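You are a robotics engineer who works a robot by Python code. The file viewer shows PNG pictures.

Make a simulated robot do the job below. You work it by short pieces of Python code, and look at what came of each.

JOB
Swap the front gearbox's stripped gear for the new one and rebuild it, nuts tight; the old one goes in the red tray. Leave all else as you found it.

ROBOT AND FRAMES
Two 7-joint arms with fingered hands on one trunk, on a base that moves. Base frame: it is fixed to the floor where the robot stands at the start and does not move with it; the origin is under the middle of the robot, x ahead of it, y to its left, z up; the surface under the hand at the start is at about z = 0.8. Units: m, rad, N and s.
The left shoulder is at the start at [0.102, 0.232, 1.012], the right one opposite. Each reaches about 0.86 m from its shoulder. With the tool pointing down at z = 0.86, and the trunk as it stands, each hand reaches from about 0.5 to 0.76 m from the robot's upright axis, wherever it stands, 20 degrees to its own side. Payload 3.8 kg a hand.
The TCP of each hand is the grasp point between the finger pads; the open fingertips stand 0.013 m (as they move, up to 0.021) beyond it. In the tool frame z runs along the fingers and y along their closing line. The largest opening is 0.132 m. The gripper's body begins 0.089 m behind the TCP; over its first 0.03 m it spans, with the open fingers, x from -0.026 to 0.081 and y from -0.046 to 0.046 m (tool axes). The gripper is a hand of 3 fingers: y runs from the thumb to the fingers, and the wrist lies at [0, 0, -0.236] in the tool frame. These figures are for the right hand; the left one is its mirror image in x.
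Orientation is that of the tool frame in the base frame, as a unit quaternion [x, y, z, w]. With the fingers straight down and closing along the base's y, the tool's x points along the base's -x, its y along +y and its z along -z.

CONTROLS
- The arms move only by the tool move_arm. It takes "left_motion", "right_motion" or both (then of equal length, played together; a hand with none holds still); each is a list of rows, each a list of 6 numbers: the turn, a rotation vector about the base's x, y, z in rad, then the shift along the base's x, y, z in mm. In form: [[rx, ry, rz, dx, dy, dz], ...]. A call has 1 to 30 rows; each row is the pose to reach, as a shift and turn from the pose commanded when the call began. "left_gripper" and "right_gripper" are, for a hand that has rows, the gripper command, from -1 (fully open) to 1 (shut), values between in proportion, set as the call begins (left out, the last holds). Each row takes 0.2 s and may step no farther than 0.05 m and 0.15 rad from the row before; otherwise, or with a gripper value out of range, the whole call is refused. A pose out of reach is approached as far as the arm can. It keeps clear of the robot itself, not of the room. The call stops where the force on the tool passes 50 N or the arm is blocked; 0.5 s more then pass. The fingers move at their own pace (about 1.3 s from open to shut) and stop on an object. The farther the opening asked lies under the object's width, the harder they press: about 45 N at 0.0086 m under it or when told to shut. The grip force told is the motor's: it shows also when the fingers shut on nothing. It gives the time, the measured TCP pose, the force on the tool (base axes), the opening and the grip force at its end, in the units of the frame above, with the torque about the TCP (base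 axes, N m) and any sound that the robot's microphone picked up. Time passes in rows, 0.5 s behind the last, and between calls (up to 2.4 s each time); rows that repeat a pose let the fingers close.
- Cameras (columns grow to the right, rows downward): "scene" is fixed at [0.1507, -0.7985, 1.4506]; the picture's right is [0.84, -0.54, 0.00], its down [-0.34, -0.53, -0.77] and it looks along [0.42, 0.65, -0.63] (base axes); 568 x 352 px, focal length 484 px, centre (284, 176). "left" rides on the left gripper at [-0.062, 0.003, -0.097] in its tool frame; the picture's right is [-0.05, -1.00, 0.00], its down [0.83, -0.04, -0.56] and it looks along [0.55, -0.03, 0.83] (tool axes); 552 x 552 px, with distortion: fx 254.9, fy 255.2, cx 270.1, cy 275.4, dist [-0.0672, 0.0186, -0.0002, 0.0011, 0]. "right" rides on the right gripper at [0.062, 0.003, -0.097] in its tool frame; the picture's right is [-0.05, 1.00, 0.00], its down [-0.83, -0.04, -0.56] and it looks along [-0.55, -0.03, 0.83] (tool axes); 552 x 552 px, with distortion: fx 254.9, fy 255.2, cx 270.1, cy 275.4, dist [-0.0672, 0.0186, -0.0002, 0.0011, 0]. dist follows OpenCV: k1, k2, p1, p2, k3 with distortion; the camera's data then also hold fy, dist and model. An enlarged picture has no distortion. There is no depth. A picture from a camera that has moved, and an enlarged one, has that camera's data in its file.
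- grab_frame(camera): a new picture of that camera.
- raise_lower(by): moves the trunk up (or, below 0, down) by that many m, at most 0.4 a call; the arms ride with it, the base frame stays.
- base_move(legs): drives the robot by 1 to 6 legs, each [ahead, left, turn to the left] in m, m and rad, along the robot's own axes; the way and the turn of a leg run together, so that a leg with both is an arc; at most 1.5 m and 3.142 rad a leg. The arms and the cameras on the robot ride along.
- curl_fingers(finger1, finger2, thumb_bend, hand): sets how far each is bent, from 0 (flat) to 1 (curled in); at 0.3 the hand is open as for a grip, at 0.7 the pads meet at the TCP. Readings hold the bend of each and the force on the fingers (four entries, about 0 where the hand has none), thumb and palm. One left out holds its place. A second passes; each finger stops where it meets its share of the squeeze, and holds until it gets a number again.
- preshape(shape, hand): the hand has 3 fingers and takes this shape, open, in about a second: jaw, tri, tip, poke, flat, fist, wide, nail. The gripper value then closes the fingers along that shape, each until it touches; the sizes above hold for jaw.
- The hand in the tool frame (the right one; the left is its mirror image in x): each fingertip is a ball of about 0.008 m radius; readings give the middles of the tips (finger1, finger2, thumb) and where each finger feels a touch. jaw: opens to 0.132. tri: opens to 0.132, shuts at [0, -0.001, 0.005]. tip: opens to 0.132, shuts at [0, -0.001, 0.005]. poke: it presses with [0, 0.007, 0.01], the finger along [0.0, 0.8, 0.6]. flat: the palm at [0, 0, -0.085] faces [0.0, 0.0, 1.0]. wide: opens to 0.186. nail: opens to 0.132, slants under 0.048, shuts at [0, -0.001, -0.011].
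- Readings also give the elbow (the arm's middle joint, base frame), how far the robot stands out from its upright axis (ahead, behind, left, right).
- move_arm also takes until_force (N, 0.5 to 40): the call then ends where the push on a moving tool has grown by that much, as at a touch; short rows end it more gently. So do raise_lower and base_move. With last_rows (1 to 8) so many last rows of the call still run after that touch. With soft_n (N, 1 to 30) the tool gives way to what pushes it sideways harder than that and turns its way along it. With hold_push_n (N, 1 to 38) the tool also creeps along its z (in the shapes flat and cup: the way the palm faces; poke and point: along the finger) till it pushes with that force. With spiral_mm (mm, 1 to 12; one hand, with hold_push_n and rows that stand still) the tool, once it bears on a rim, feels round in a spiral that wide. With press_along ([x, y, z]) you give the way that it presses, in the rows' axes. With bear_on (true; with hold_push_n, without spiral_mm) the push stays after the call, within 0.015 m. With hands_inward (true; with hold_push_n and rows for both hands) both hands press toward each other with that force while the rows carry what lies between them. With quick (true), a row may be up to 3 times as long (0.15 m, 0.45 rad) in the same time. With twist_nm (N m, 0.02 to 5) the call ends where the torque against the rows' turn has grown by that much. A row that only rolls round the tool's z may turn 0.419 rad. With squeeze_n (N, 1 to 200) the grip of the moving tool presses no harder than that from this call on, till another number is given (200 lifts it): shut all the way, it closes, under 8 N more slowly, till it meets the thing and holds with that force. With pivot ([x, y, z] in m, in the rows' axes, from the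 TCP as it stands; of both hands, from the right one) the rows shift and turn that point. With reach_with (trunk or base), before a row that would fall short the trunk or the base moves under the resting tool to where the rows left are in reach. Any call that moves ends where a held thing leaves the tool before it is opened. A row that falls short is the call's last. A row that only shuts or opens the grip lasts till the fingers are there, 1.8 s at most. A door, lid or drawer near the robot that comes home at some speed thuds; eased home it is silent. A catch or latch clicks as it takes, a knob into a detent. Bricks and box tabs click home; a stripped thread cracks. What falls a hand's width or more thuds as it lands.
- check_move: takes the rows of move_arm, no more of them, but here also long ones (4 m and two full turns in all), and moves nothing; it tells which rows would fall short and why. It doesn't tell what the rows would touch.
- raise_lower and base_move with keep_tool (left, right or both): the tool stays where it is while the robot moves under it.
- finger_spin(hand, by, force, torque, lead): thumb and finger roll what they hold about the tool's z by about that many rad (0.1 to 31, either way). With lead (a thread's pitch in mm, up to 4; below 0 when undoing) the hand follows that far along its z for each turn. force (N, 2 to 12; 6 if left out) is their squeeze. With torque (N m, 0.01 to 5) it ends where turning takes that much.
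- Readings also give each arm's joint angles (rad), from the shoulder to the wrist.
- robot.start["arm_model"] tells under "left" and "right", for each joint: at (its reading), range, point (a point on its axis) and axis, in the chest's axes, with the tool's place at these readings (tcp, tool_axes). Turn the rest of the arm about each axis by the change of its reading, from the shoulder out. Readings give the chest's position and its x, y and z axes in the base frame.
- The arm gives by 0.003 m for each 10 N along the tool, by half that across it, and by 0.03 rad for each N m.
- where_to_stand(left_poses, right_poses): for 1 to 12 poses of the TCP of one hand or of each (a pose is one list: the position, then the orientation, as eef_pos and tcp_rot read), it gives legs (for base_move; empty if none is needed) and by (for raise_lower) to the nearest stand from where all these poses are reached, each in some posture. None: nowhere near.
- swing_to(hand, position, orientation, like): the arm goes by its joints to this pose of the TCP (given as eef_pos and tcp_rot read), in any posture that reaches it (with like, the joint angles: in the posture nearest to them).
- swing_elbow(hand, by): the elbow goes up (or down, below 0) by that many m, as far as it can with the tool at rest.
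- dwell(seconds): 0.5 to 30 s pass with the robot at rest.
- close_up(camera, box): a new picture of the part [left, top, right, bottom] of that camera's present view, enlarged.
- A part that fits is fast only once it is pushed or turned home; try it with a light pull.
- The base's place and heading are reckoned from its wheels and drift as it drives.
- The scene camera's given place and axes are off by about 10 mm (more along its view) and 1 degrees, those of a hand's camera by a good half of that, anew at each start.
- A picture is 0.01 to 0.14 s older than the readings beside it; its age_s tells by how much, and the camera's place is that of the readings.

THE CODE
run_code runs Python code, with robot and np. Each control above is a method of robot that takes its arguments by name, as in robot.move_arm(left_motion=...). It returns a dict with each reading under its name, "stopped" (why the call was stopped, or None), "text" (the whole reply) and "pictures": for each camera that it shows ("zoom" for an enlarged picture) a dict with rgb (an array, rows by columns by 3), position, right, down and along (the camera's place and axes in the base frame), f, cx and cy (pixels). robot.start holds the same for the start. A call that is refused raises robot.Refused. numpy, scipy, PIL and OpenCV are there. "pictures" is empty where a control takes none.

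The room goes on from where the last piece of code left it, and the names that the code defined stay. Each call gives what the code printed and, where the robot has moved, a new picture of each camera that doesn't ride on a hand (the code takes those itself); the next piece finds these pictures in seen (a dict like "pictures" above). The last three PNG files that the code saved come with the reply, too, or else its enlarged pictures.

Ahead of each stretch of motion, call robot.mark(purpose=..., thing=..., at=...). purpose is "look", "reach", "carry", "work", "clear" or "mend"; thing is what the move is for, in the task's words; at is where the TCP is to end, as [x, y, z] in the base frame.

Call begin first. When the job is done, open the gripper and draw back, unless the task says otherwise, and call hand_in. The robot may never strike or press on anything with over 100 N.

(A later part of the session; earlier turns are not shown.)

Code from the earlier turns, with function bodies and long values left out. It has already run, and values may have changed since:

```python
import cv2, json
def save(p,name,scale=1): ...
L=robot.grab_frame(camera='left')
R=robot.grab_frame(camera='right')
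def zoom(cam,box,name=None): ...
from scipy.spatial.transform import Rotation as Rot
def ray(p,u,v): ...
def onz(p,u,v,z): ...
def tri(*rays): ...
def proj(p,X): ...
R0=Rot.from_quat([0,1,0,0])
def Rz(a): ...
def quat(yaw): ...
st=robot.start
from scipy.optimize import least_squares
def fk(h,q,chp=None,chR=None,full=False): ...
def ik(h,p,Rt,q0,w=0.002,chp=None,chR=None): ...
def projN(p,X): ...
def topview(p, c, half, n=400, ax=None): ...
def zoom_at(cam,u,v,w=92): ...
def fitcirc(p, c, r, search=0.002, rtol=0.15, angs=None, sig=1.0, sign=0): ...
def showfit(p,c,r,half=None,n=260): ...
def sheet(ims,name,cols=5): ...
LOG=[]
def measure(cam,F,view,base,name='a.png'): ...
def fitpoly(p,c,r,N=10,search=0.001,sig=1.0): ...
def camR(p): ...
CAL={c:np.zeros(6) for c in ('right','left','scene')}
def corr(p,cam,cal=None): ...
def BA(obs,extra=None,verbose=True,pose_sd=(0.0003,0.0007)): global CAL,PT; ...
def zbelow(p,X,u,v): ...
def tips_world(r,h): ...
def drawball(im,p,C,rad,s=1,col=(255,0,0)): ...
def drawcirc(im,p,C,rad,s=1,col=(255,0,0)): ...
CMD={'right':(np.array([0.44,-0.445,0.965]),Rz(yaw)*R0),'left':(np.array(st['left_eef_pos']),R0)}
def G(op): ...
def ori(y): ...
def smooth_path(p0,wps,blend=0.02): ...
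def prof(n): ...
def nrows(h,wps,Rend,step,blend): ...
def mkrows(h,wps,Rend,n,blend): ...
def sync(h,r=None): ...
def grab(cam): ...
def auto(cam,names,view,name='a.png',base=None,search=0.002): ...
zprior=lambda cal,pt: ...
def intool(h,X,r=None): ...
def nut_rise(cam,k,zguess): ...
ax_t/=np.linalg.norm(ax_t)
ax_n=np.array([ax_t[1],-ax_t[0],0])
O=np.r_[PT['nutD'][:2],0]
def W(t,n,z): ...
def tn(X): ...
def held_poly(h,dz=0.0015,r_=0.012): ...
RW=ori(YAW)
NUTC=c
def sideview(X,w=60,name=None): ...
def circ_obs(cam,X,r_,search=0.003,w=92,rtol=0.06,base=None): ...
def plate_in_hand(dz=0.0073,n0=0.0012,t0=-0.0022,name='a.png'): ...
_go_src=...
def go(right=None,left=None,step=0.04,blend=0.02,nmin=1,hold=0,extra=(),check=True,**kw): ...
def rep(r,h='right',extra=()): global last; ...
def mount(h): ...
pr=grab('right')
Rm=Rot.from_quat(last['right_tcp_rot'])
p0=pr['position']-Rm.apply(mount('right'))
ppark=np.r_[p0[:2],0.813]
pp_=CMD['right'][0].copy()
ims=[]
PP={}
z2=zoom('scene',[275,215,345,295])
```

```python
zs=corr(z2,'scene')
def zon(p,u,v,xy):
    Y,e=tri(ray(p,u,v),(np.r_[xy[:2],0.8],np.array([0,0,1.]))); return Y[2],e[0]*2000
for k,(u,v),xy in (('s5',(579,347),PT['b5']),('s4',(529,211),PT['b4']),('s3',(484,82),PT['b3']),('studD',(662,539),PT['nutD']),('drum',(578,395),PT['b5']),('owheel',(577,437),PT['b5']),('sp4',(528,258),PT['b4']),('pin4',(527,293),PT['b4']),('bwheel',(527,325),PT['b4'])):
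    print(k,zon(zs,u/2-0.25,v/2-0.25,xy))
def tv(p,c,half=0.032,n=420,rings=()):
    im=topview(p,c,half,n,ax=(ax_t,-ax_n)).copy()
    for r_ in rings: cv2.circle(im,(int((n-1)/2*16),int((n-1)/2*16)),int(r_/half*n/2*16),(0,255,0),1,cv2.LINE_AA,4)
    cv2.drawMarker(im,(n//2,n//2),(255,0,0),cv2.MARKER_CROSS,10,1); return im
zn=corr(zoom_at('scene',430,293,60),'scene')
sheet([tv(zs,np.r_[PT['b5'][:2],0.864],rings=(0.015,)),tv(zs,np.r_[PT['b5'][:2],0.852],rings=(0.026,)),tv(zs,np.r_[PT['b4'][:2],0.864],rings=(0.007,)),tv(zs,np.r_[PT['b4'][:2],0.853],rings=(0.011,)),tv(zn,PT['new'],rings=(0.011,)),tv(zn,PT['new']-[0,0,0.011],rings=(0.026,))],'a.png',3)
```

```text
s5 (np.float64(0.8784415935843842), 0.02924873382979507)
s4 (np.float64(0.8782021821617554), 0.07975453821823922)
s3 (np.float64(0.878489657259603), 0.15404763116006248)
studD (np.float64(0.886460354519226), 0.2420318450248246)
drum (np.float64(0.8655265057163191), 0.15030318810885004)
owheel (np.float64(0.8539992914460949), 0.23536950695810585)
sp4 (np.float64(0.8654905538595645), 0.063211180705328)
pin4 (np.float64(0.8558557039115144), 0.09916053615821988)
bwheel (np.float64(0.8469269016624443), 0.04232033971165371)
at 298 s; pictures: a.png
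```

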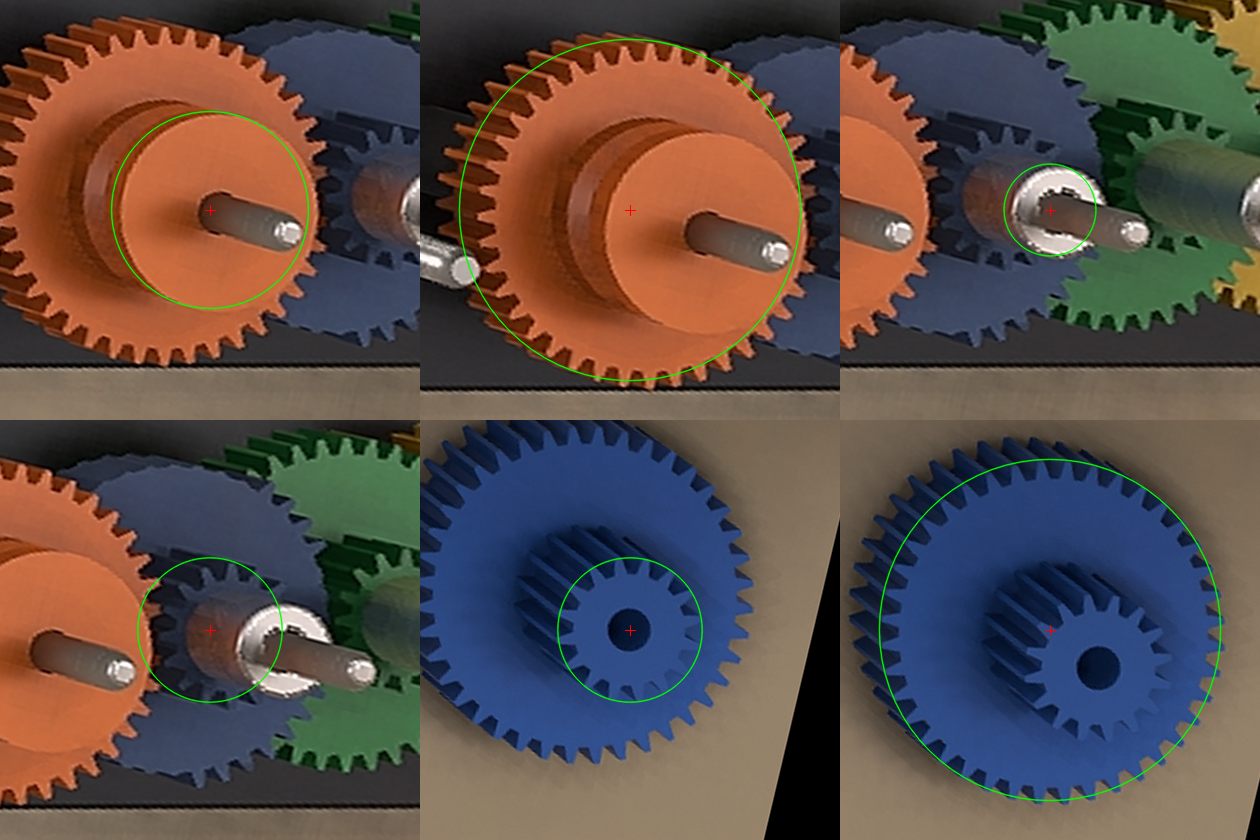

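```python
T5=(PT['b5']-O)@ax_t/1; T4=(PT['b4']-O)@ax_t; print(T5,T4,[tn(PT[k]) for k in ('b5','b4','b3','b2','b1','nutM')])
pp_=CMD['right'][0].copy()
gO=W(T5,0.0012,0.8675)
robot.mark(purpose='reach',thing='orange drum gear',at=list(gO))
r=go(right=dict(p=[pp_+[0,0,0.04],W(0.12,0.09,0.915),W(T5,0.0012,0.915),W(T5,0.0012,0.897)],op=0.046),blend=0.03)
pr=grab('right'); save(pr,'r.png',2)
ims=[]
for k,xy,z_ in (('studD',PT['nutD'],0.8865),('s5',PT['b5'],0.8784),('s4',PT['b4'],0.8784),('s3',PT['b3'],0.8784),('s2',PT['b2'],0.8784),('s1',PT['b1'],0.8784),('studM',PT['nutM'],0.8865),('scrD',PT['scrD'],PT['scrD'][2]),('new',PT['new'],PT['new'][2])):
    X=np.r_[xy[:2],z_]; a=circ_obs('right',X,{'scrD':0.0047,'new':0.0032,'studD':0.0019,'studM':0.0019}.get(k,0.0013),0.002,w=60,rtol=0.2,base=pr); ims.append(a['im']); print(k,np.round(tn(a['c'])-tn(X),2),round(a['r']*1000,2),round(a['s'],1))
sheet(ims,'a.png')
```

```text
0.05198739932992677 0.08690610839728381 [array([ 51.99,  -0.01, 881.93]), array([ 86.91,  -0.03, 881.95]), array([121.81,  -0.07, 881.94]), array([156.97,  -0.12, 881.93]), array([192.06,  -0.04, 881.97]), array([244.14,  -0.  , 887.88])]
t 300.5 stopped: None
  right tn [ 50.74   0.75 896.  ] ypr [69.96 -0.18 -0.54] F [0.2, 0.1, -0.7] M [0.01, -0.01, 0.0] open 0.0459 grip 0.0 ff [0.0, 0.0, 0.0, 0.0, 0.0, 0.0] j123 [-0.663, 2.087, 1.426]
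studD [-0.32  1.03  0.  ] 2.34 6.1
s5 [-0.63  0.44  0.  ] 1.36 10.0
s4 [-0.86  0.37  0.  ] 1.4 9.2
s3 [-0.96  0.19  0.  ] 1.53 9.0
s2 [-1.44  0.22  0.  ] 1.56 8.4
s1 [-1.6   0.37  0.  ] 1.85 10.4
studM [-2.22  0.3   0.  ] 2.0 11.3
scrD [-0.13  0.77  0.  ] 4.49 8.9
new [ 0.95 -1.11  0.  ] 3.73 1.7
at 301 s; pictures: scene, r.png, a.png
```

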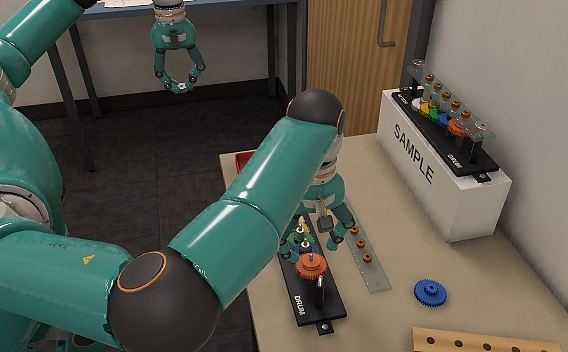

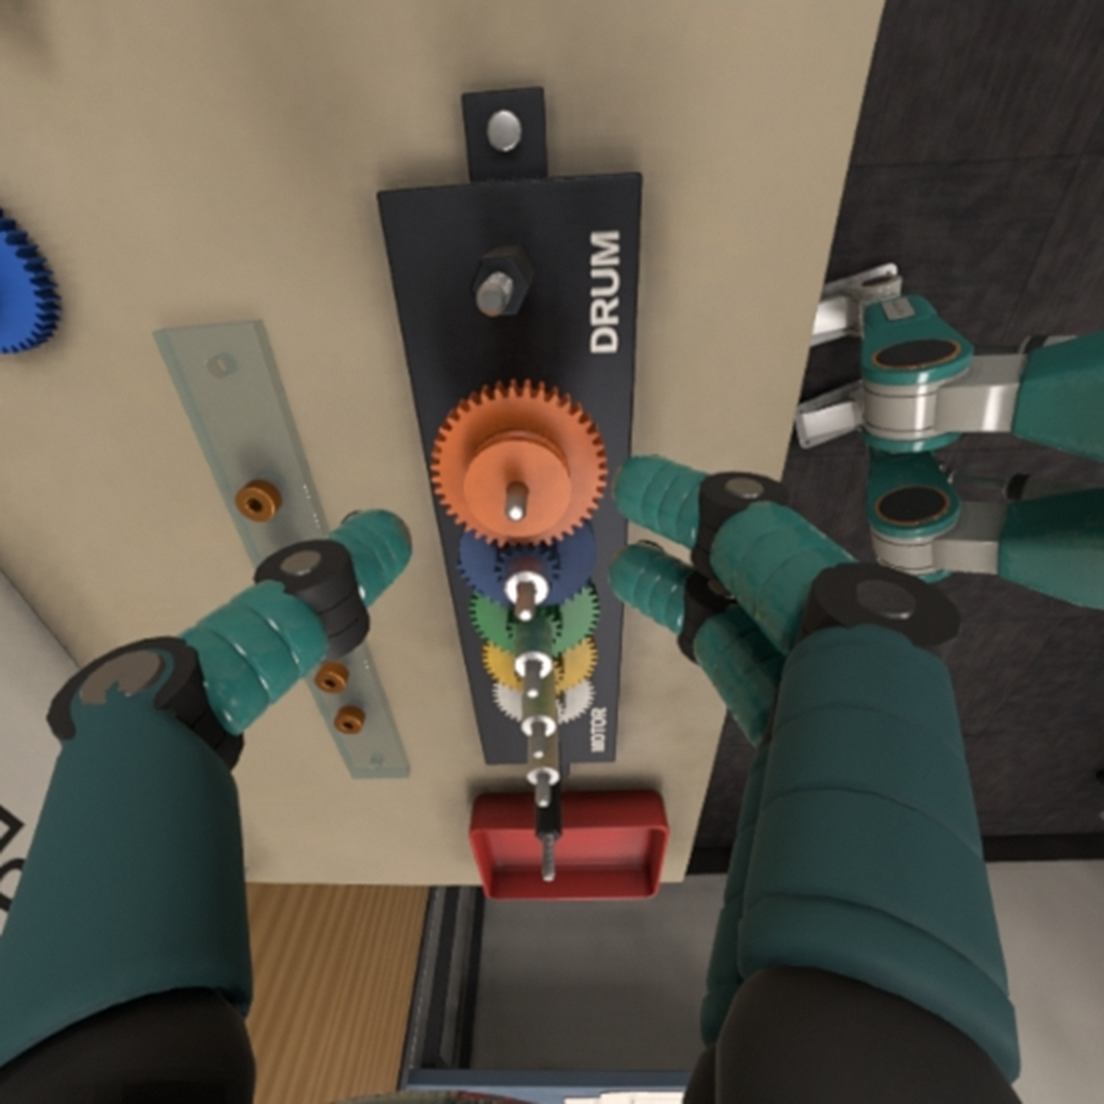

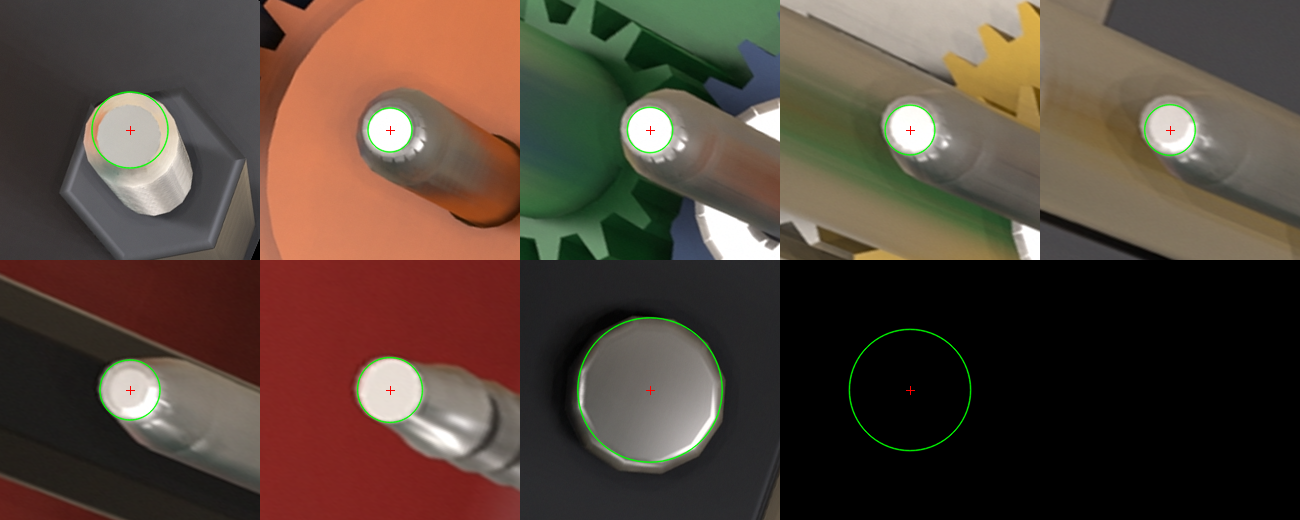

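```python
DELTA={'right':np.zeros(6),'left':np.zeros(6),'scene':np.zeros(6)}
def corr(p,cam,cal=None):
    x=(CAL[cam]+DELTA[cam]) if cal is None else cal[cam]; Rc=camR(p); U,_,Vt=np.linalg.svd(Rc); Rc=U@Vt
    q=dict(p); Rn=Rc@Rot.from_rotvec(x[3:]).as_matrix()
    q['position']=p['position']+Rc@x[:3]; q['right'],q['down'],q['along']=Rn.T; return q
_rep=rep
def rep(r,h='right',extra=()):
    for k in DELTA: DELTA[k]=np.zeros(6)
    return _rep(r,h,extra)
def orth(M): U,_,Vt=np.linalg.svd(M); return U@Vt
MR={'right':orth(np.array([[-0.0522,-0.8300,-0.5555],[0.9987,-0.0435,-0.029],[-0.0004,-0.5561,0.831]]))}
MR['left']=orth(np.array([[-0.0522,0.8300,0.5555],[-0.9987,-0.0435,-0.029],[-0.0004,-0.5561,0.831]]))
def toolpose(h,base=None):
    p=base or grab(h); q=corr(p,h,{h:DELTA[h]}); Rt_=camR(q)@MR[h].T; return q['position']-Rt_@mount(h),Rot.from_matrix(Rt_)
def intool(h,X):
    p,Rt_=TP[h]; return np.round(Rt_.inv().apply(np.array(X)-p)*1000,2)
LM={'studD':(W(0,0,0.8865),0.0019),'studM':(W(0.2441,0,0.8865),0.002),'scrD':(PT['scrD'],0.0047),'scrM':(PT['scrM'],0.0047)}
for i,k in enumerate(('s5','s4','s3','s2','s1')): LM[k]=(W(0.052+0.035*i,0,0.8784),0.0014)
for k in ('h1','h2','h3'): LM[k]=(PT[k],0.0058)
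TP={}
def loc(h,names,name=None,search=0.002):
    DELTA[h]=np.zeros(6); base=grab(h); ob=[]; ims=[]
    for k in names:
        X,r_=LM[k]; u,v=proj(corr(base,h),X)
        if not(8<u<544 and 8<v<544): continue
        a=circ_obs(h,X,r_,search,w=60,rtol=0.12,base=base); ims.append(a['im'])
        if a['s']<4: continue
        ob.append((k,X,projN(corr(base,h),a['c'])[0]))
    def res(x,ret=False):
        q=corr(base,h,{h:CAL[h]+x}); e=[(projN(q,X)[0]-uv)/q['f']*np.linalg.norm(X-q['position']) for k,X,uv in ob]
        return e if ret else np.r_[np.ravel(e)/0.00012,x[:3]/0.0007,x[3:]/0.002]
    s=least_squares(res,np.zeros(6),x_scale=1e-3,loss='soft_l1',f_scale=1.5); DELTA[h]=s.x; TP[h]=toolpose(h,base)
    print(h,'loc: tool tn',tn(TP[h][0]),'ypr',np.round((TP[h][1]*R0.inv()).as_euler('ZYX',degrees=True),2),'cmd',tn(CMD[h][0]),'delta',np.round(s.x*1000,1),'res',{o[0]:float(np.round(np.linalg.norm(e)*1000,2)) for o,e in zip(ob,res(s.x,True))})
    if name: sheet(ims,name,6)
    return TP[h]
loc('right',['studD','s5','s4','s3','s2','s1','studM','scrD'])
r=go(right=dict(p=[gO]),step=0.012)
loc('right',['studD','s5','s4','s3','s2','s1','studM','scrD'])
sheet([sideview(W(T5,0,0.865),60),zoom_at('right',258,280,200)['rgb']],'b.png',2)
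```

```text
right loc: tool tn [ 49.68  -0.58 897.66] ypr [69.98 -0.26 -0.47] cmd [ 51.99   1.2  897.  ] delta [ 0.6  0.6 -0.5 -0.2 -0.1  1.9] res {'studD': 0.52, 's5': 0.07, 's4': 0.1, 's3': 0.25, 's2': 0.23, 's1': 0.1, 'studM': 0.16, 'scrD': 0.05}
t 301.8 stopped: None
  right tn [ 50.14   2.35 867.7 ] ypr [70.05 -0.18 -0.54] F [-0.1, -0.8, -0.1] M [-0.01, 0.01, -0.02] open 0.0459 grip 0.0 ff [0.1, 0.1, 0.1, 0.0, 0.0, 0.0] j123 [-0.696, 2.086, 1.377]
right loc: tool tn [ 49.73   0.58 868.45] ypr [70.04 -0.23 -0.34] cmd [ 51.99   1.2  867.5 ] delta [ 0.1 -0.3 -1.  -0.2  2.3  1.3] res {'studD': 0.28, 's5': 0.05, 's4': 0.25, 's3': 0.27, 's2': 0.07, 's1': 0.05, 'studM': 0.1, 'scrD': 0.13}
at 302 s; pictures: scene, b.png
```

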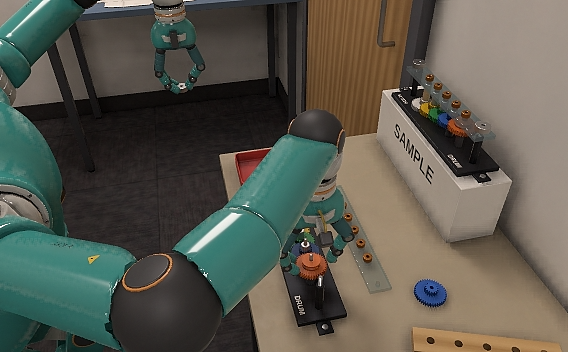

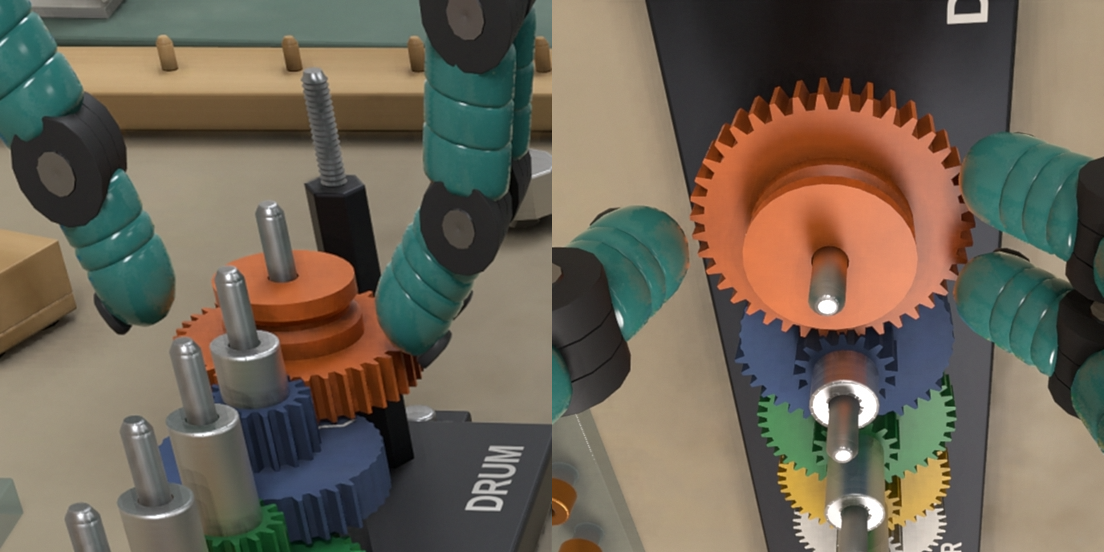

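```python
def anchor(h): CMD[h]=(TP[h][0].copy(),TP[h][1])
anchor('right')
gO=W(T5,0.0012,0.8678)
r=go(right=dict(p=[gO],R=RW,op=0.036))
r=go(right=dict(p=[gO],op=0.0),squeeze_n=10,extra=('fingertips','touch'))
FE=['studD','s5','s4','s3','s2','s1','studM','scrD']
loc('right',FE); OR_GRIP=TP['right']
a=circ_obs('right',W(T5,0,0.8655),0.015,0.002,w=110,rtol=0.03); print('drum',tn(a['c']),a['r'],intool('right',a['c']))
sheet([sideview(W(T5,0,0.865),60),zoom_at('right',258,280,200)['rgb']],'b.png',2)
```

```text
t 302.5 stopped: None
  right tn [ 54.34   3.72 866.9 ] ypr [70.62  0.03  0.16] F [-0.2, -0.4, 0.3] M [0.01, 0.0, 0.05] open 0.0377 grip 0.0 ff [0.1, 0.1, 0.0, 0.0, 0.0, 0.0] j123 [-0.791, 2.1, 1.473]
t 303.4 stopped: None
  right tn [ 53.28   3.14 868.  ] ypr [70.46 -0.04  0.25] F [-0.5, 1.1, 0.8] M [-0.01, 0.01, 0.0] open 0.0273 grip 10.0 ff [1.7, 2.0, 0.0, 0.1, 3.1, 0.0] j123 [-0.789, 2.098, 1.471]
     fingertips [[0.0124, 0.0249, 0.0051], [-0.0122, 0.0252, 0.0054], [0.0, -0.0194, 0.0046]]
     touch [[0.0076, 0.0253, 0.0138], [-0.0075, 0.0241, 0.0146], [-0.0005, -0.0181, 0.0099]]
right loc: tool tn [ 51.93   1.59 868.23] ypr [70.56  0.11  0.32] cmd [ 51.99   1.2  867.8 ] delta [ 0.2  0.  -0.9  0.6  2.5  2.2] res {'studD': 2.88, 's5': 0.1, 's4': 0.05, 's3': 0.11, 's2': 0.07, 's1': 0.03, 'studM': 0.11, 'scrD': 0.12}
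drum [ 52.22   0.4  865.5 ] 0.015010733257368925 [-0.3   1.18  2.73]
at 303 s; pictures: scene, b.png
```

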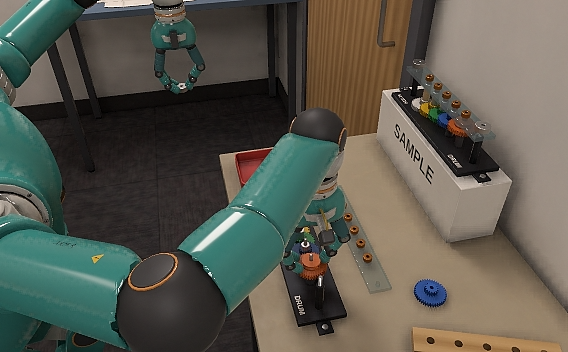

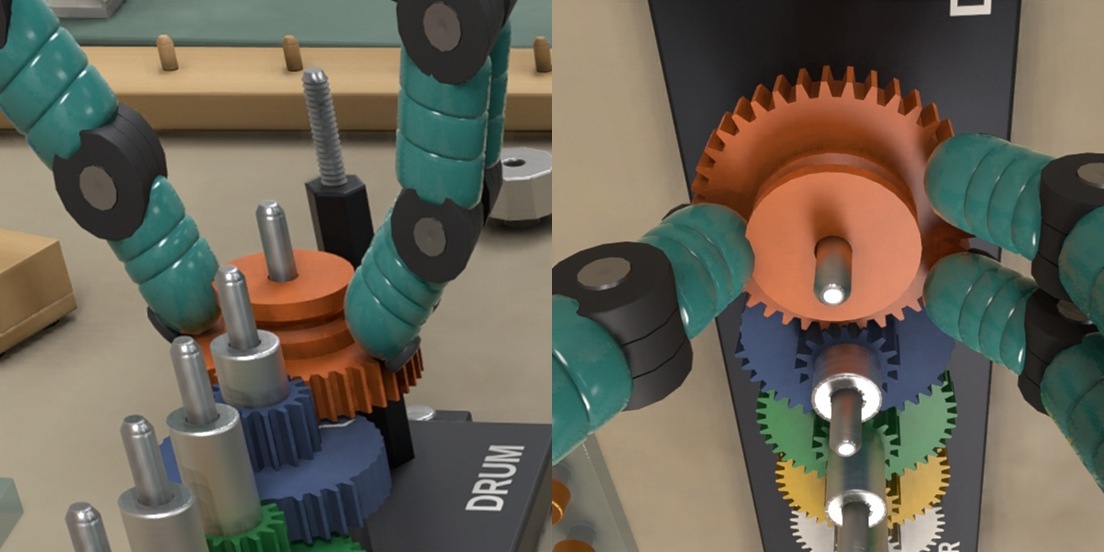

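```python
gO=W(T5,0.0010,0.8691)
robot.mark(purpose='mend',thing='orange drum gear',at=list(gO))
r=go(right=dict(p=[gO],op=0.034),check=False)
r=go(right=dict(p=[gO],op=0.0),squeeze_n=10,extra=('fingertips','touch'),check=False)
FE=['s5','s4','s3','s2','s1','studM','scrD']
loc('right',FE); OR_GRIP=TP['right']
a=circ_obs('right',W(T5,0,0.8655),0.015,0.002,w=110,rtol=0.03); print('drum',tn(a['c']),a['r'],intool('right',a['c']))
OR_IMG=zoom_at('right',258,262,140)
sheet([sideview(W(T5,0,0.865),60),zoom_at('right',258,280,200)['rgb']],'b.png',2)
```

```text
t 304.1 stopped: None
  right tn [ 52.85   2.23 868.  ] ypr [70.62  0.03  0.16] F [0.0, 0.2, 0.5] M [-0.01, -0.01, 0.01] open 0.0342 grip 0.0 ff [0.0, 0.1, 0.0, 0.0, 0.0, 0.1] j123 [-0.785, 2.098, 1.473]
t 305.3 stopped: None
  right tn [ 52.76   3.75 867.6 ] ypr [70.46 -0.04  0.25] F [1.6, -0.3, 0.2] M [0.02, -0.03, -0.01] open 0.0245 grip 10.0 ff [2.5, 2.5, 0.1, 0.1, 7.3, 0.0] j123 [-0.785, 2.1, 1.471]
     fingertips [[0.0115, 0.0211, 0.005], [-0.0124, 0.0199, 0.0036], [0.0001, -0.0179, 0.0034]]
     touch [[0.008, 0.0163, 0.0037], [-0.0089, 0.0147, 0.004], [-0.0011, -0.0124, 0.0044]]
right loc: tool tn [ 52.33   2.   869.  ] ypr [70.54  0.08  0.07] cmd [ 51.99   1.   869.1 ] delta [-0.2  0.9  0.1  0.5  0.8 -1. ] res {'s5': 0.05, 's4': 0.11, 's3': 0.05, 's2': 0.02, 's1': 0.06, 'studM': 0.03, 'scrD': 0.01}
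drum [ 52.37  -0.21 865.5 ] 0.015061910627718635 [-0.05  2.2   3.5 ]
at 305 s; pictures: scene, b.png
```

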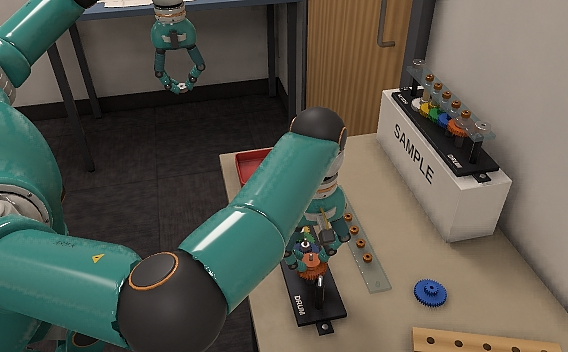

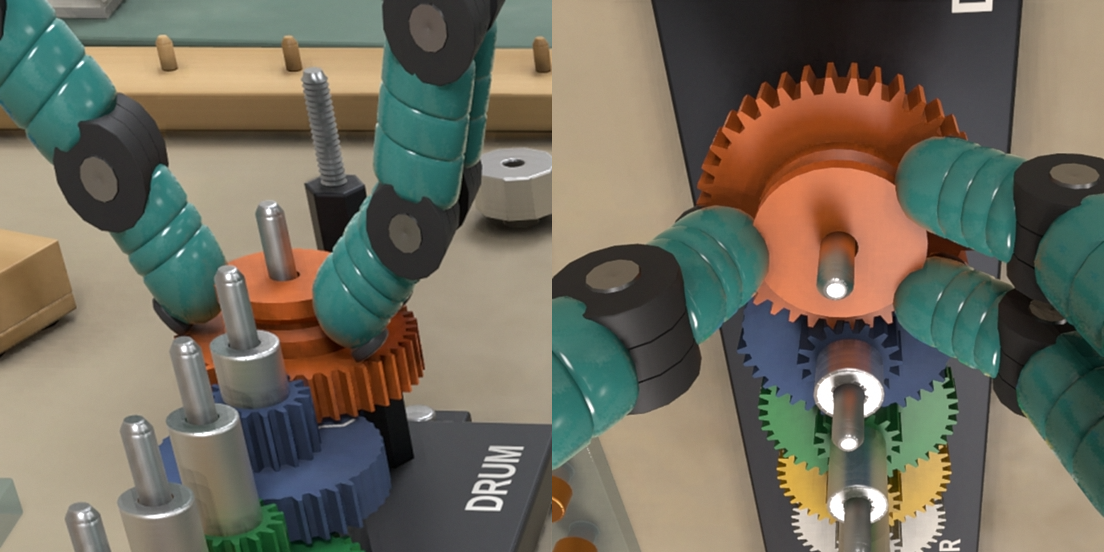

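```python
opark=W(-0.138,0.0,0.8235)
robot.mark(purpose='carry',thing='orange drum gear',at=list(opark))
r=go(right=dict(p=[gO+[0,0,0.048]]),step=0.006,until_force=6,extra=('fingertips','touch'))
loc('right',['s4','s3','s2','s1','studM','scrD'])
X=TP['right'][0]+TP['right'][1].apply([0,0.002,0.0035]); a=circ_obs('right',X,0.015,0.002,w=110,rtol=0.03); print('drum',tn(a['c']),a['r'],intool('right',a['c']))
sheet([sideview(W(T5,0,0.885),70),zoom_at('right',258,280,200)['rgb']],'b.png',2)
```

```text
t 308.0 stopped: None
  right tn [ 54.13   2.52 916.5 ] ypr [70.62  0.03  0.16] F [0.3, -0.7, -0.7] M [0.01, 0.01, 0.02] open 0.0233 grip 9.7 ff [4.4, 3.7, 0.0, 0.0, 7.9, 0.0] j123 [-0.688, 2.115, 1.501]
     fingertips [[0.0115, 0.0211, 0.005], [-0.0124, 0.0199, 0.0036], [0.0005, -0.0166, 0.0037]]
     touch [[0.0083, 0.0156, 0.0049], [-0.008, 0.0148, 0.004], [0.0002, -0.011, 0.0037]]
right loc: tool tn [ 53.5    1.52 916.87] ypr [70.5   0.09  0.1 ] cmd [ 51.99   1.   917.1 ] delta [-0.9  0.5 -0.6  1.2 -0.3  2.4] res {'s3': 0.22, 's2': 0.16, 's1': 0.12, 'studM': 0.11, 'scrD': 0.08}
drum [ 53.41  -1.03 913.37] 0.01504235018028828 [0.09 2.54 3.5 ]
at 308 s; pictures: scene, b.png
```

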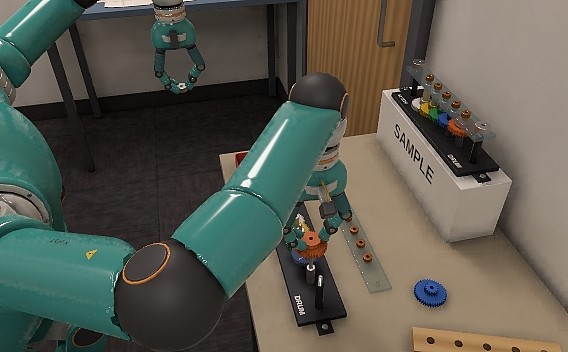

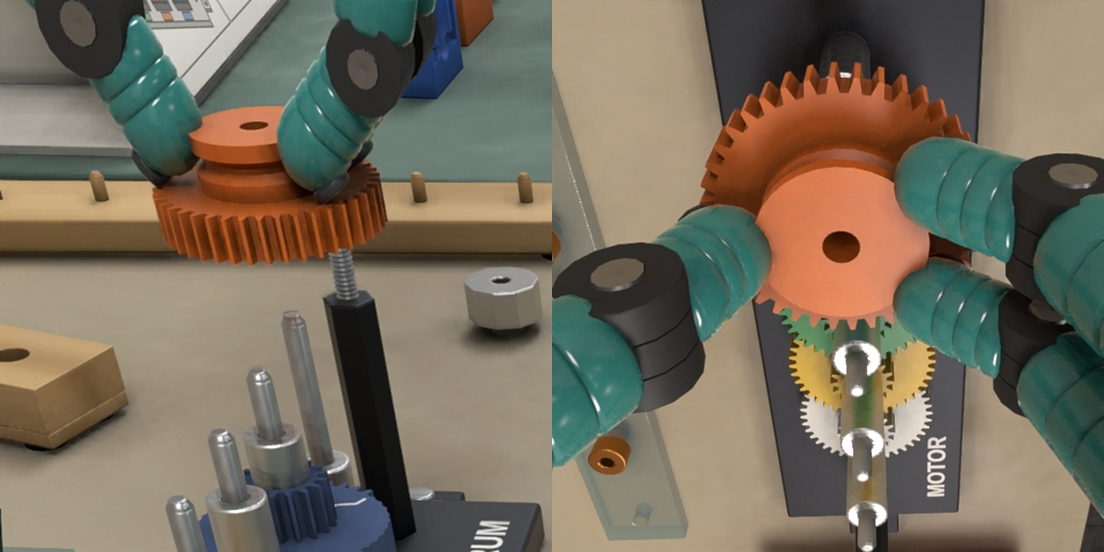

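```python
r=go(right=dict(p=[W(0.0,0,0.923),W(-0.138,0,0.915),W(-0.138,0,0.831)]),blend=0.045,step=0.035)
r=go(right=dict(p=[W(-0.138,0,0.817)]),step=0.003,until_force=2.5,extra=('touch',))
po=CMD['right'][0].copy(); ORPARK=po.copy()
TP['right']=toolpose('right')
X=TP['right'][0]+TP['right'][1].apply([0,0.002,0.0035]); a=circ_obs('right',X,0.015,0.002,w=110,rtol=0.03); print('drum',tn(a['c']),a['r'],intool('right',a['c']))
sheet([sideview(W(-0.138,0,0.81),60),grab('right')['rgb']],'b.png',2)
```

```text
t 310.6 stopped: None
  right tn [-136.18    1.31  830.3 ] ypr [70.46  0.03  0.16] F [-0.7, -0.5, -1.2] M [0.0, -0.03, 0.0] open 0.0233 grip 10.4 ff [4.4, 3.7, 0.0, 0.0, 7.9, 0.0] j123 [-0.693, 1.747, 1.218]
t 312.3 stopped: stopped in row 6 (right hand): the force on the tool changed by as much as was asked; the commanded pose now lies on the row's line, as far along as the tool got
  right tn [-136.46    2.9   823.2 ] ypr [70.46 -0.04  0.25] F [0.5, -0.3, 1.3] M [0.01, -0.02, -0.02] open 0.0234 grip 10.2 ff [4.6, 3.7, 0.1, 0.0, 8.5, 0.0] j123 [-0.696, 1.751, 1.197]
     touch [[0.0082, 0.0157, 0.0046], [-0.0076, 0.015, 0.0036], [0.0004, -0.0114, 0.0047]]
drum [-137.33   -2.1   818.94] 0.015017163251462446 [0.01 2.81 3.5 ]
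at 312 s; pictures: scene, b.png
```

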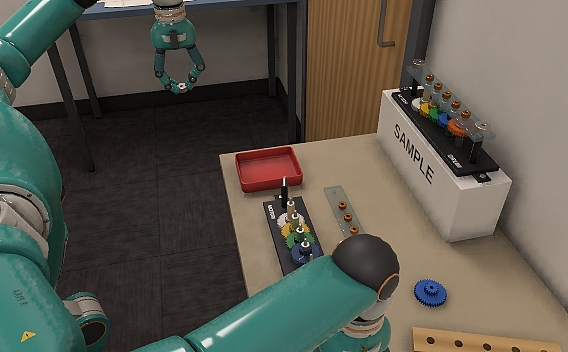

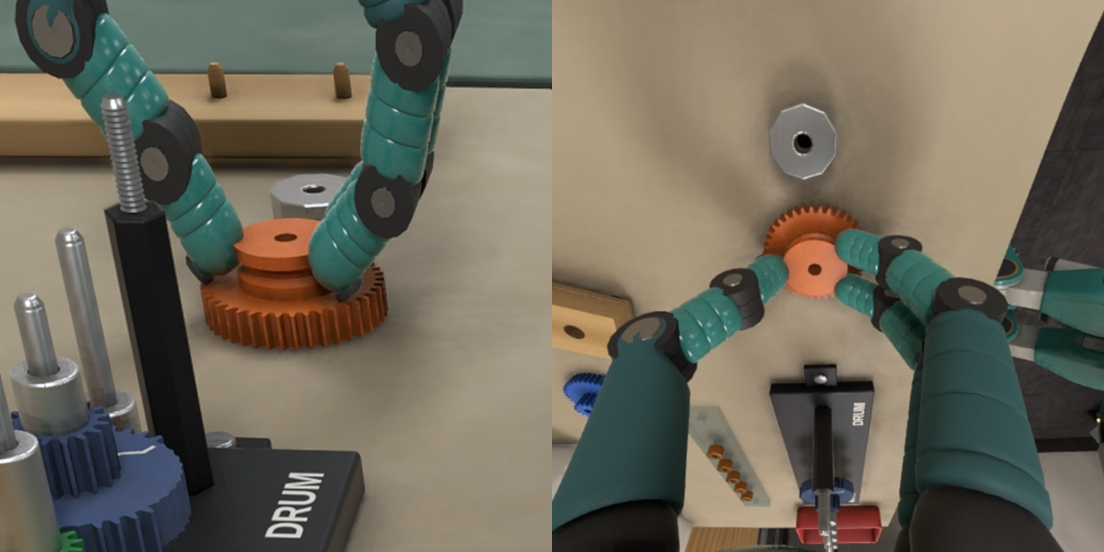

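```python
robot.mark(purpose='clear',thing='orange drum gear',at=list(po+[0,0,0.05]))
r=go(right=dict(p=[po+[0,0,0.0005]],op=0.036),check=False)
loc('right',['scrD','h1','studD']); 
a=circ_obs('right',W(-0.137,-0.002,0.8195),0.015,0.003,w=110,rtol=0.03); print('drum parked',tn(a['c']),a['r'],intool('right',a['c'])); ORC=a['c']
b=corr(grab('right'),'right'); X=np.r_[NUTC[:2],0.8145]; u,v=proj(b,X); p=corr(zoom_at('right',u,v,92),'right'); c,rr,ph,s=fitpoly(p,X,0.0122,search=0.003); print('parked nut',tn(c),rr,np.degrees(ph),s); NUTC=c
anchor('right'); po=CMD['right'][0]
gS=W(T4,0.0025,0.8692)
robot.mark(purpose='reach',thing='spacer on the blue gear',at=list(gS))
r=go(right=dict(p=[po+[0,0,0.05],W(-0.08,0,0.925),W(T4,0.0025,0.925),W(T4,0.0025,0.895)],R=RW),blend=0.035,step=0.04)
loc('right',FE)
sheet([sideview(W(T4,0,0.87),60),zoom_at('right',258,280,200)['rgb']],'b.png',2)
```

```text
t 313.6 stopped: None
  right tn [-136.13    3.84  821.8 ] ypr [70.62  0.03  0.16] F [-0.6, 0.9, -0.1] M [0.02, 0.03, -0.01] open 0.0376 grip 0.0 ff [0.3, 0.3, 0.0, 0.0, 0.1, 0.0] j123 [-0.696, 1.754, 1.196]
right loc: tool tn [-137.83    1.78  822.88] ypr [70.74 -0.03  0.24] cmd [-136.46    2.9   823.7 ] delta [ 0.3 -2.1 -1.2 -2.1  2.1 -0.6] res {'scrD': 0.59, 'h1': 0.06, 'studD': 0.19}
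drum parked [-137.91   -0.55  819.5 ] 0.014970963676996959 [0.06 2.31 3.39]
parked nut [-190.    -0.3  814.5] 0.012262439823907989 12.548051641824348 6.817208116321997
t 316.5 stopped: None
  right tn [ 87.38   2.9  892.7 ] ypr [70.05 -0.28 -0.2 ] F [0.2, -0.1, -0.3] M [-0.02, -0.02, 0.01] open 0.037 grip 0.1 ff [0.0, 0.0, 0.0, 0.0, 0.1, 0.1] j123 [-0.627, 2.189, 1.368]
right loc: tool tn [ 86.63   2.5  894.23] ypr [70.1  -0.07 -0.12] cmd [ 86.91   2.5  895.  ] delta [-0.2  0.8  0.3  0.2  0.3 -1. ] res {'s5': 0.09, 's4': 0.11, 's3': 0.09, 's2': 0.19, 's1': 0.1, 'studM': 0.02}
at 316 s; pictures: scene, b.png
```

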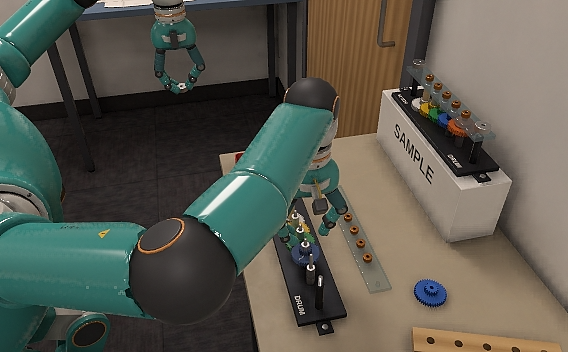

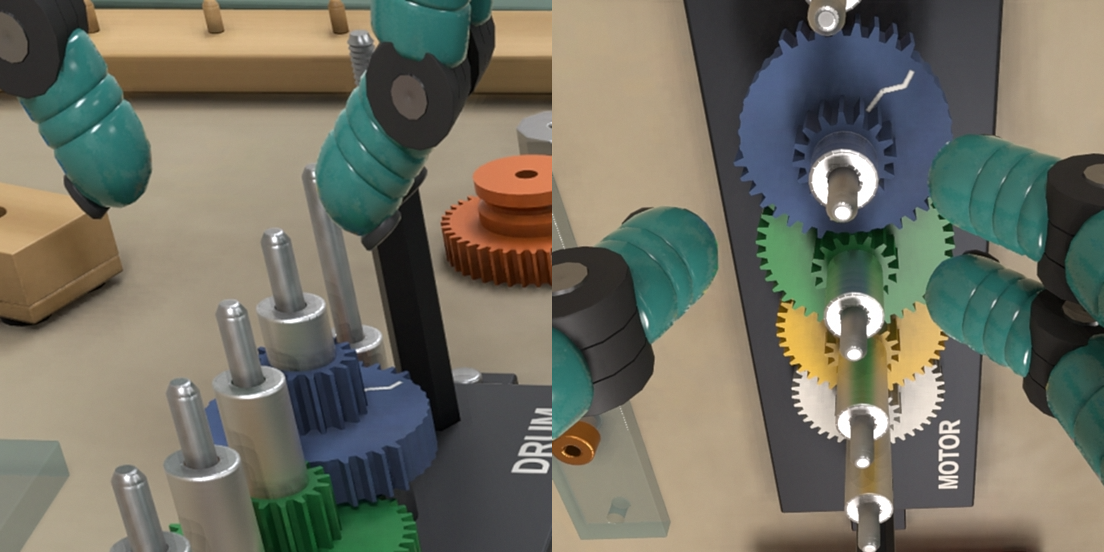

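```python
anchor('right')
gS=W(T4,0.0028,0.8688)
r=go(right=dict(p=[gS],R=RW,op=0.018),step=0.012)
loc('right',FE)
im0=sideview(W(T4,0,0.865),45)
d=gS-TP['right'][0]; print(d*1000)
anchor('right'); CMD['right']=(CMD['right'][0],RW)
r=go(right=dict(p=[gS],op=0.0),squeeze_n=4,extra=('fingertips','touch'),check=False)
loc('right',FE); SP_GRIP=TP['right']; SP_IMG=zoom_at('right',258,262,140)
sheet([im0,sideview(W(T4,0,0.865),45),SP_IMG['rgb']],'b.png',3)
```

```text
t 317.8 stopped: None
  right tn [ 87.25   3.16 868.2 ] ypr [70.53  0.    0.  ] F [-0.5, 0.4, -0.1] M [-0.01, 0.0, -0.01] open 0.0195 grip 0.4 ff [0.1, 0.0, 0.0, 0.0, 0.0, 0.1] j123 [-0.656, 2.187, 1.332]
right loc: tool tn [ 86.86   1.74 869.21] ypr [70.57 -0.01  0.05] cmd [ 86.91   2.8  868.8 ] delta [-0.4 -0.7  0.6 -0.9 -0.5  0.4] res {'s5': 0.12, 's4': 0.1, 's3': 0.09, 's2': 0.06, 's1': 0.08, 'studM': 0.09}
[ 1.0119 -0.3099 -0.4088]
t 318.5 stopped: None
  right tn [ 87.25   4.33 867.8 ] ypr [70.53  0.    0.  ] F [-0.3, -0.5, 0.7] M [0.01, 0.01, -0.02] open 0.0031 grip 0.0 ff [2.1, 1.0, 0.0, 0.1, 1.3, 0.1] j123 [-0.656, 2.192, 1.33]
     fingertips [[0.0121, 0.012, 0.0062], [-0.0119, 0.0108, 0.0063], [0.0002, -0.0104, 0.0045]]
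     touch [[0.0061, 0.0102, 0.0097], [-0.0062, 0.009, 0.0093], [-0.0005, -0.0031, 0.0045]]
right loc: tool tn [ 87.21   3.26 869.34] ypr [70.58 -0.02 -0.02] cmd [ 86.91   2.8  868.8 ] delta [-0.4  0.2 -0.4 -0.3 -0.4 -0.3] res {'s5': 0.08, 's4': 0.01, 's3': 0.07, 's2': 0.27, 's1': 0.09, 'studM': 0.07}
at 318 s; pictures: scene, b.png
```

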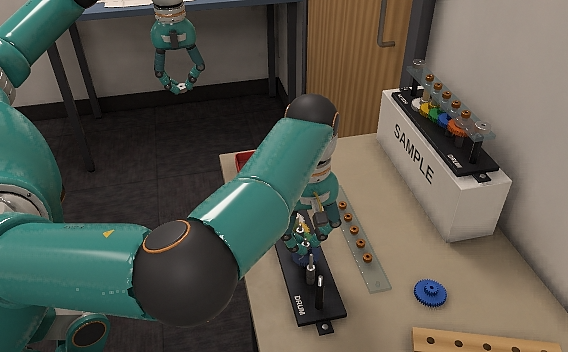

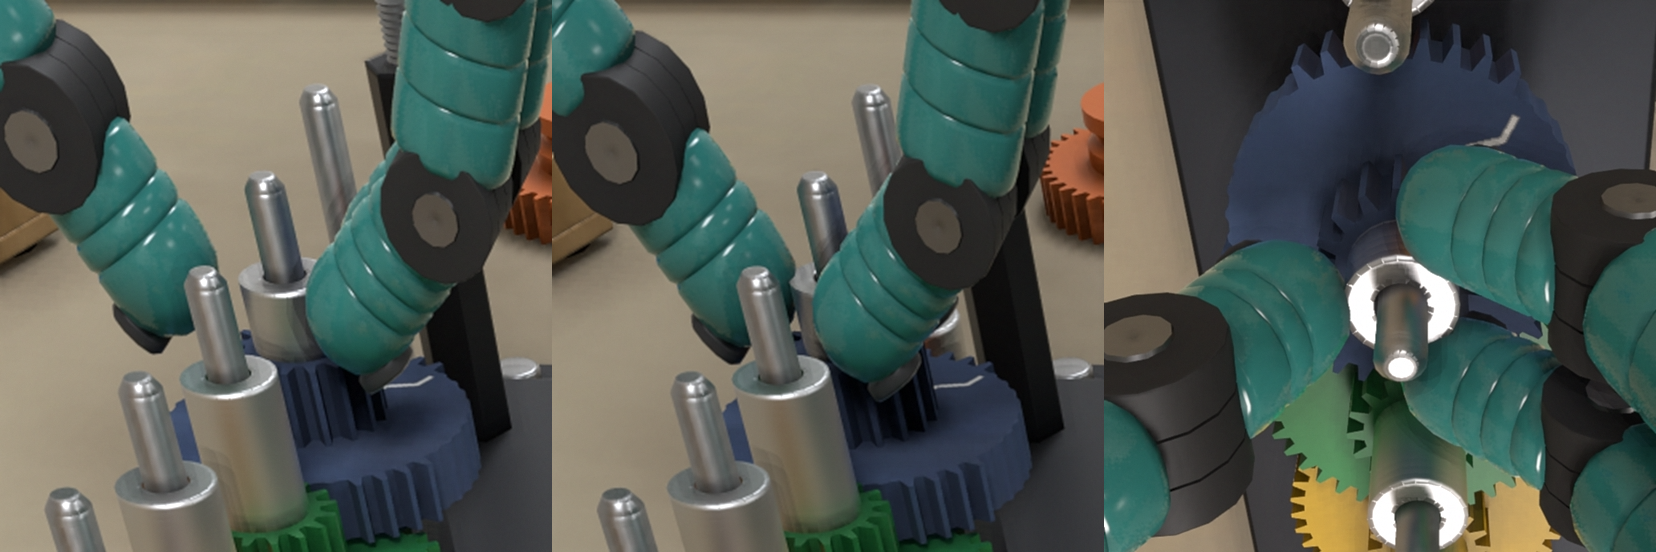

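```python
spark=W(-0.08,0.0,0.8145)
robot.mark(purpose='carry',thing='spacer on the blue gear',at=list(spark))
r=go(right=dict(p=[gS+[0,0,0.007]]),step=0.003,extra=('fingertips','touch'),check=False)
sheet([sideview(W(T4,0,0.865),45),zoom_at('right',258,262,140)['rgb']],'b.png',3)
```

```text
t 319.7 stopped: None
  right tn [ 88.37   3.61 874.1 ] ypr [70.53  0.    0.  ] F [0.0, -0.6, 0.3] M [0.0, -0.01, 0.01] open 0.0016 grip 2.9 ff [2.6, 1.7, 0.0, 0.0, 3.2, 0.0] j123 [-0.642, 2.192, 1.335]
     fingertips [[0.012, 0.0095, 0.0069], [-0.0118, 0.0087, 0.0048], [0.0, -0.0101, 0.0037]]
     touch [[0.0058, 0.007, 0.0049], [-0.0052, 0.0076, 0.0052], [0.002, -0.0035, 0.005]]
at 320 s; pictures: scene, b.png
```

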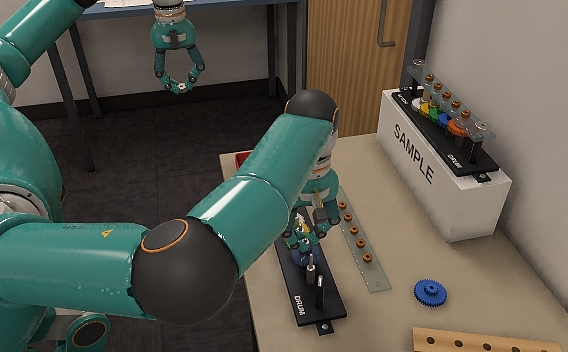

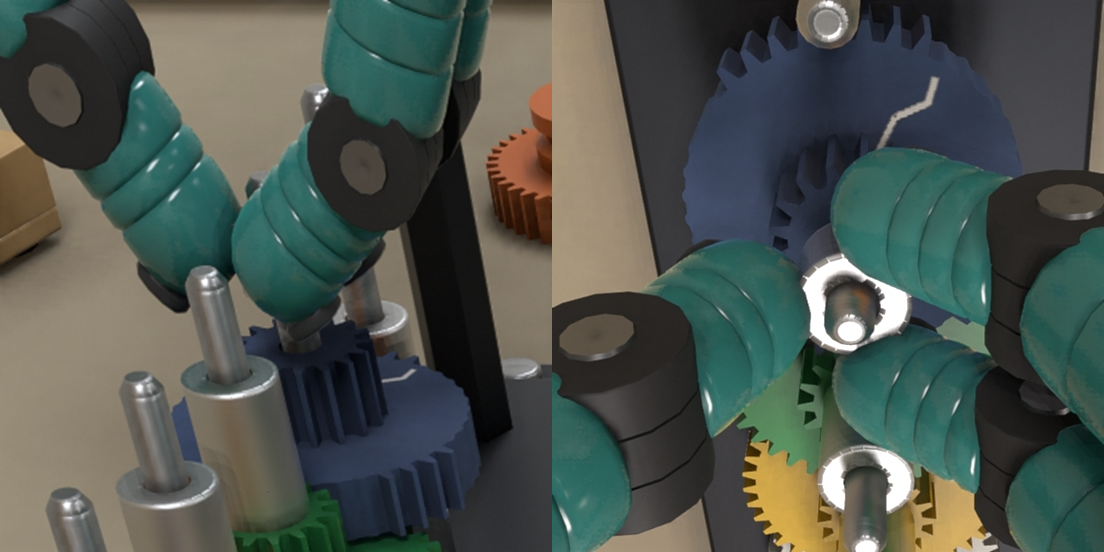

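```python
r=go(right=dict(p=[gS+[0,0,0.03]]),step=0.007,extra=('fingertips','touch'),check=False)
TP['right']=toolpose('right')
X=TP['right'][0]+TP['right'][1].apply([0,0.003,0.004]); a=circ_obs('right',X,0.0033,0.002,w=70,rtol=0.1); print('spacer bore',tn(a['c']),a['r'],intool('right',a['c']))
sheet([sideview(W(T4,0,0.885),45),zoom_at('right',258,262,140)['rgb'],a['im']],'b.png',3)
```

```text
t 321.1 stopped: None
  right tn [ 88.46   4.75 898.4 ] ypr [70.53  0.    0.  ] F [0.2, -0.2, 0.0] M [0.03, -0.01, -0.02] open 0.0023 grip 4.7 ff [3.3, 2.0, 0.0, 0.0, 3.5, 0.0] j123 [-0.595, 2.197, 1.346]
     fingertips [[0.012, 0.0095, 0.0069], [-0.0125, 0.0087, 0.0046], [-0.0002, -0.0093, 0.0036]]
     touch [[0.0067, 0.0069, 0.0049], [-0.0046, 0.0059, 0.0055], [0.0021, -0.0026, 0.0038]]
spacer bore [ 87.74  -0.84 896.76] 0.003334382698694454 [-0.16  3.52  4.  ]
at 321 s; pictures: scene, b.png
```

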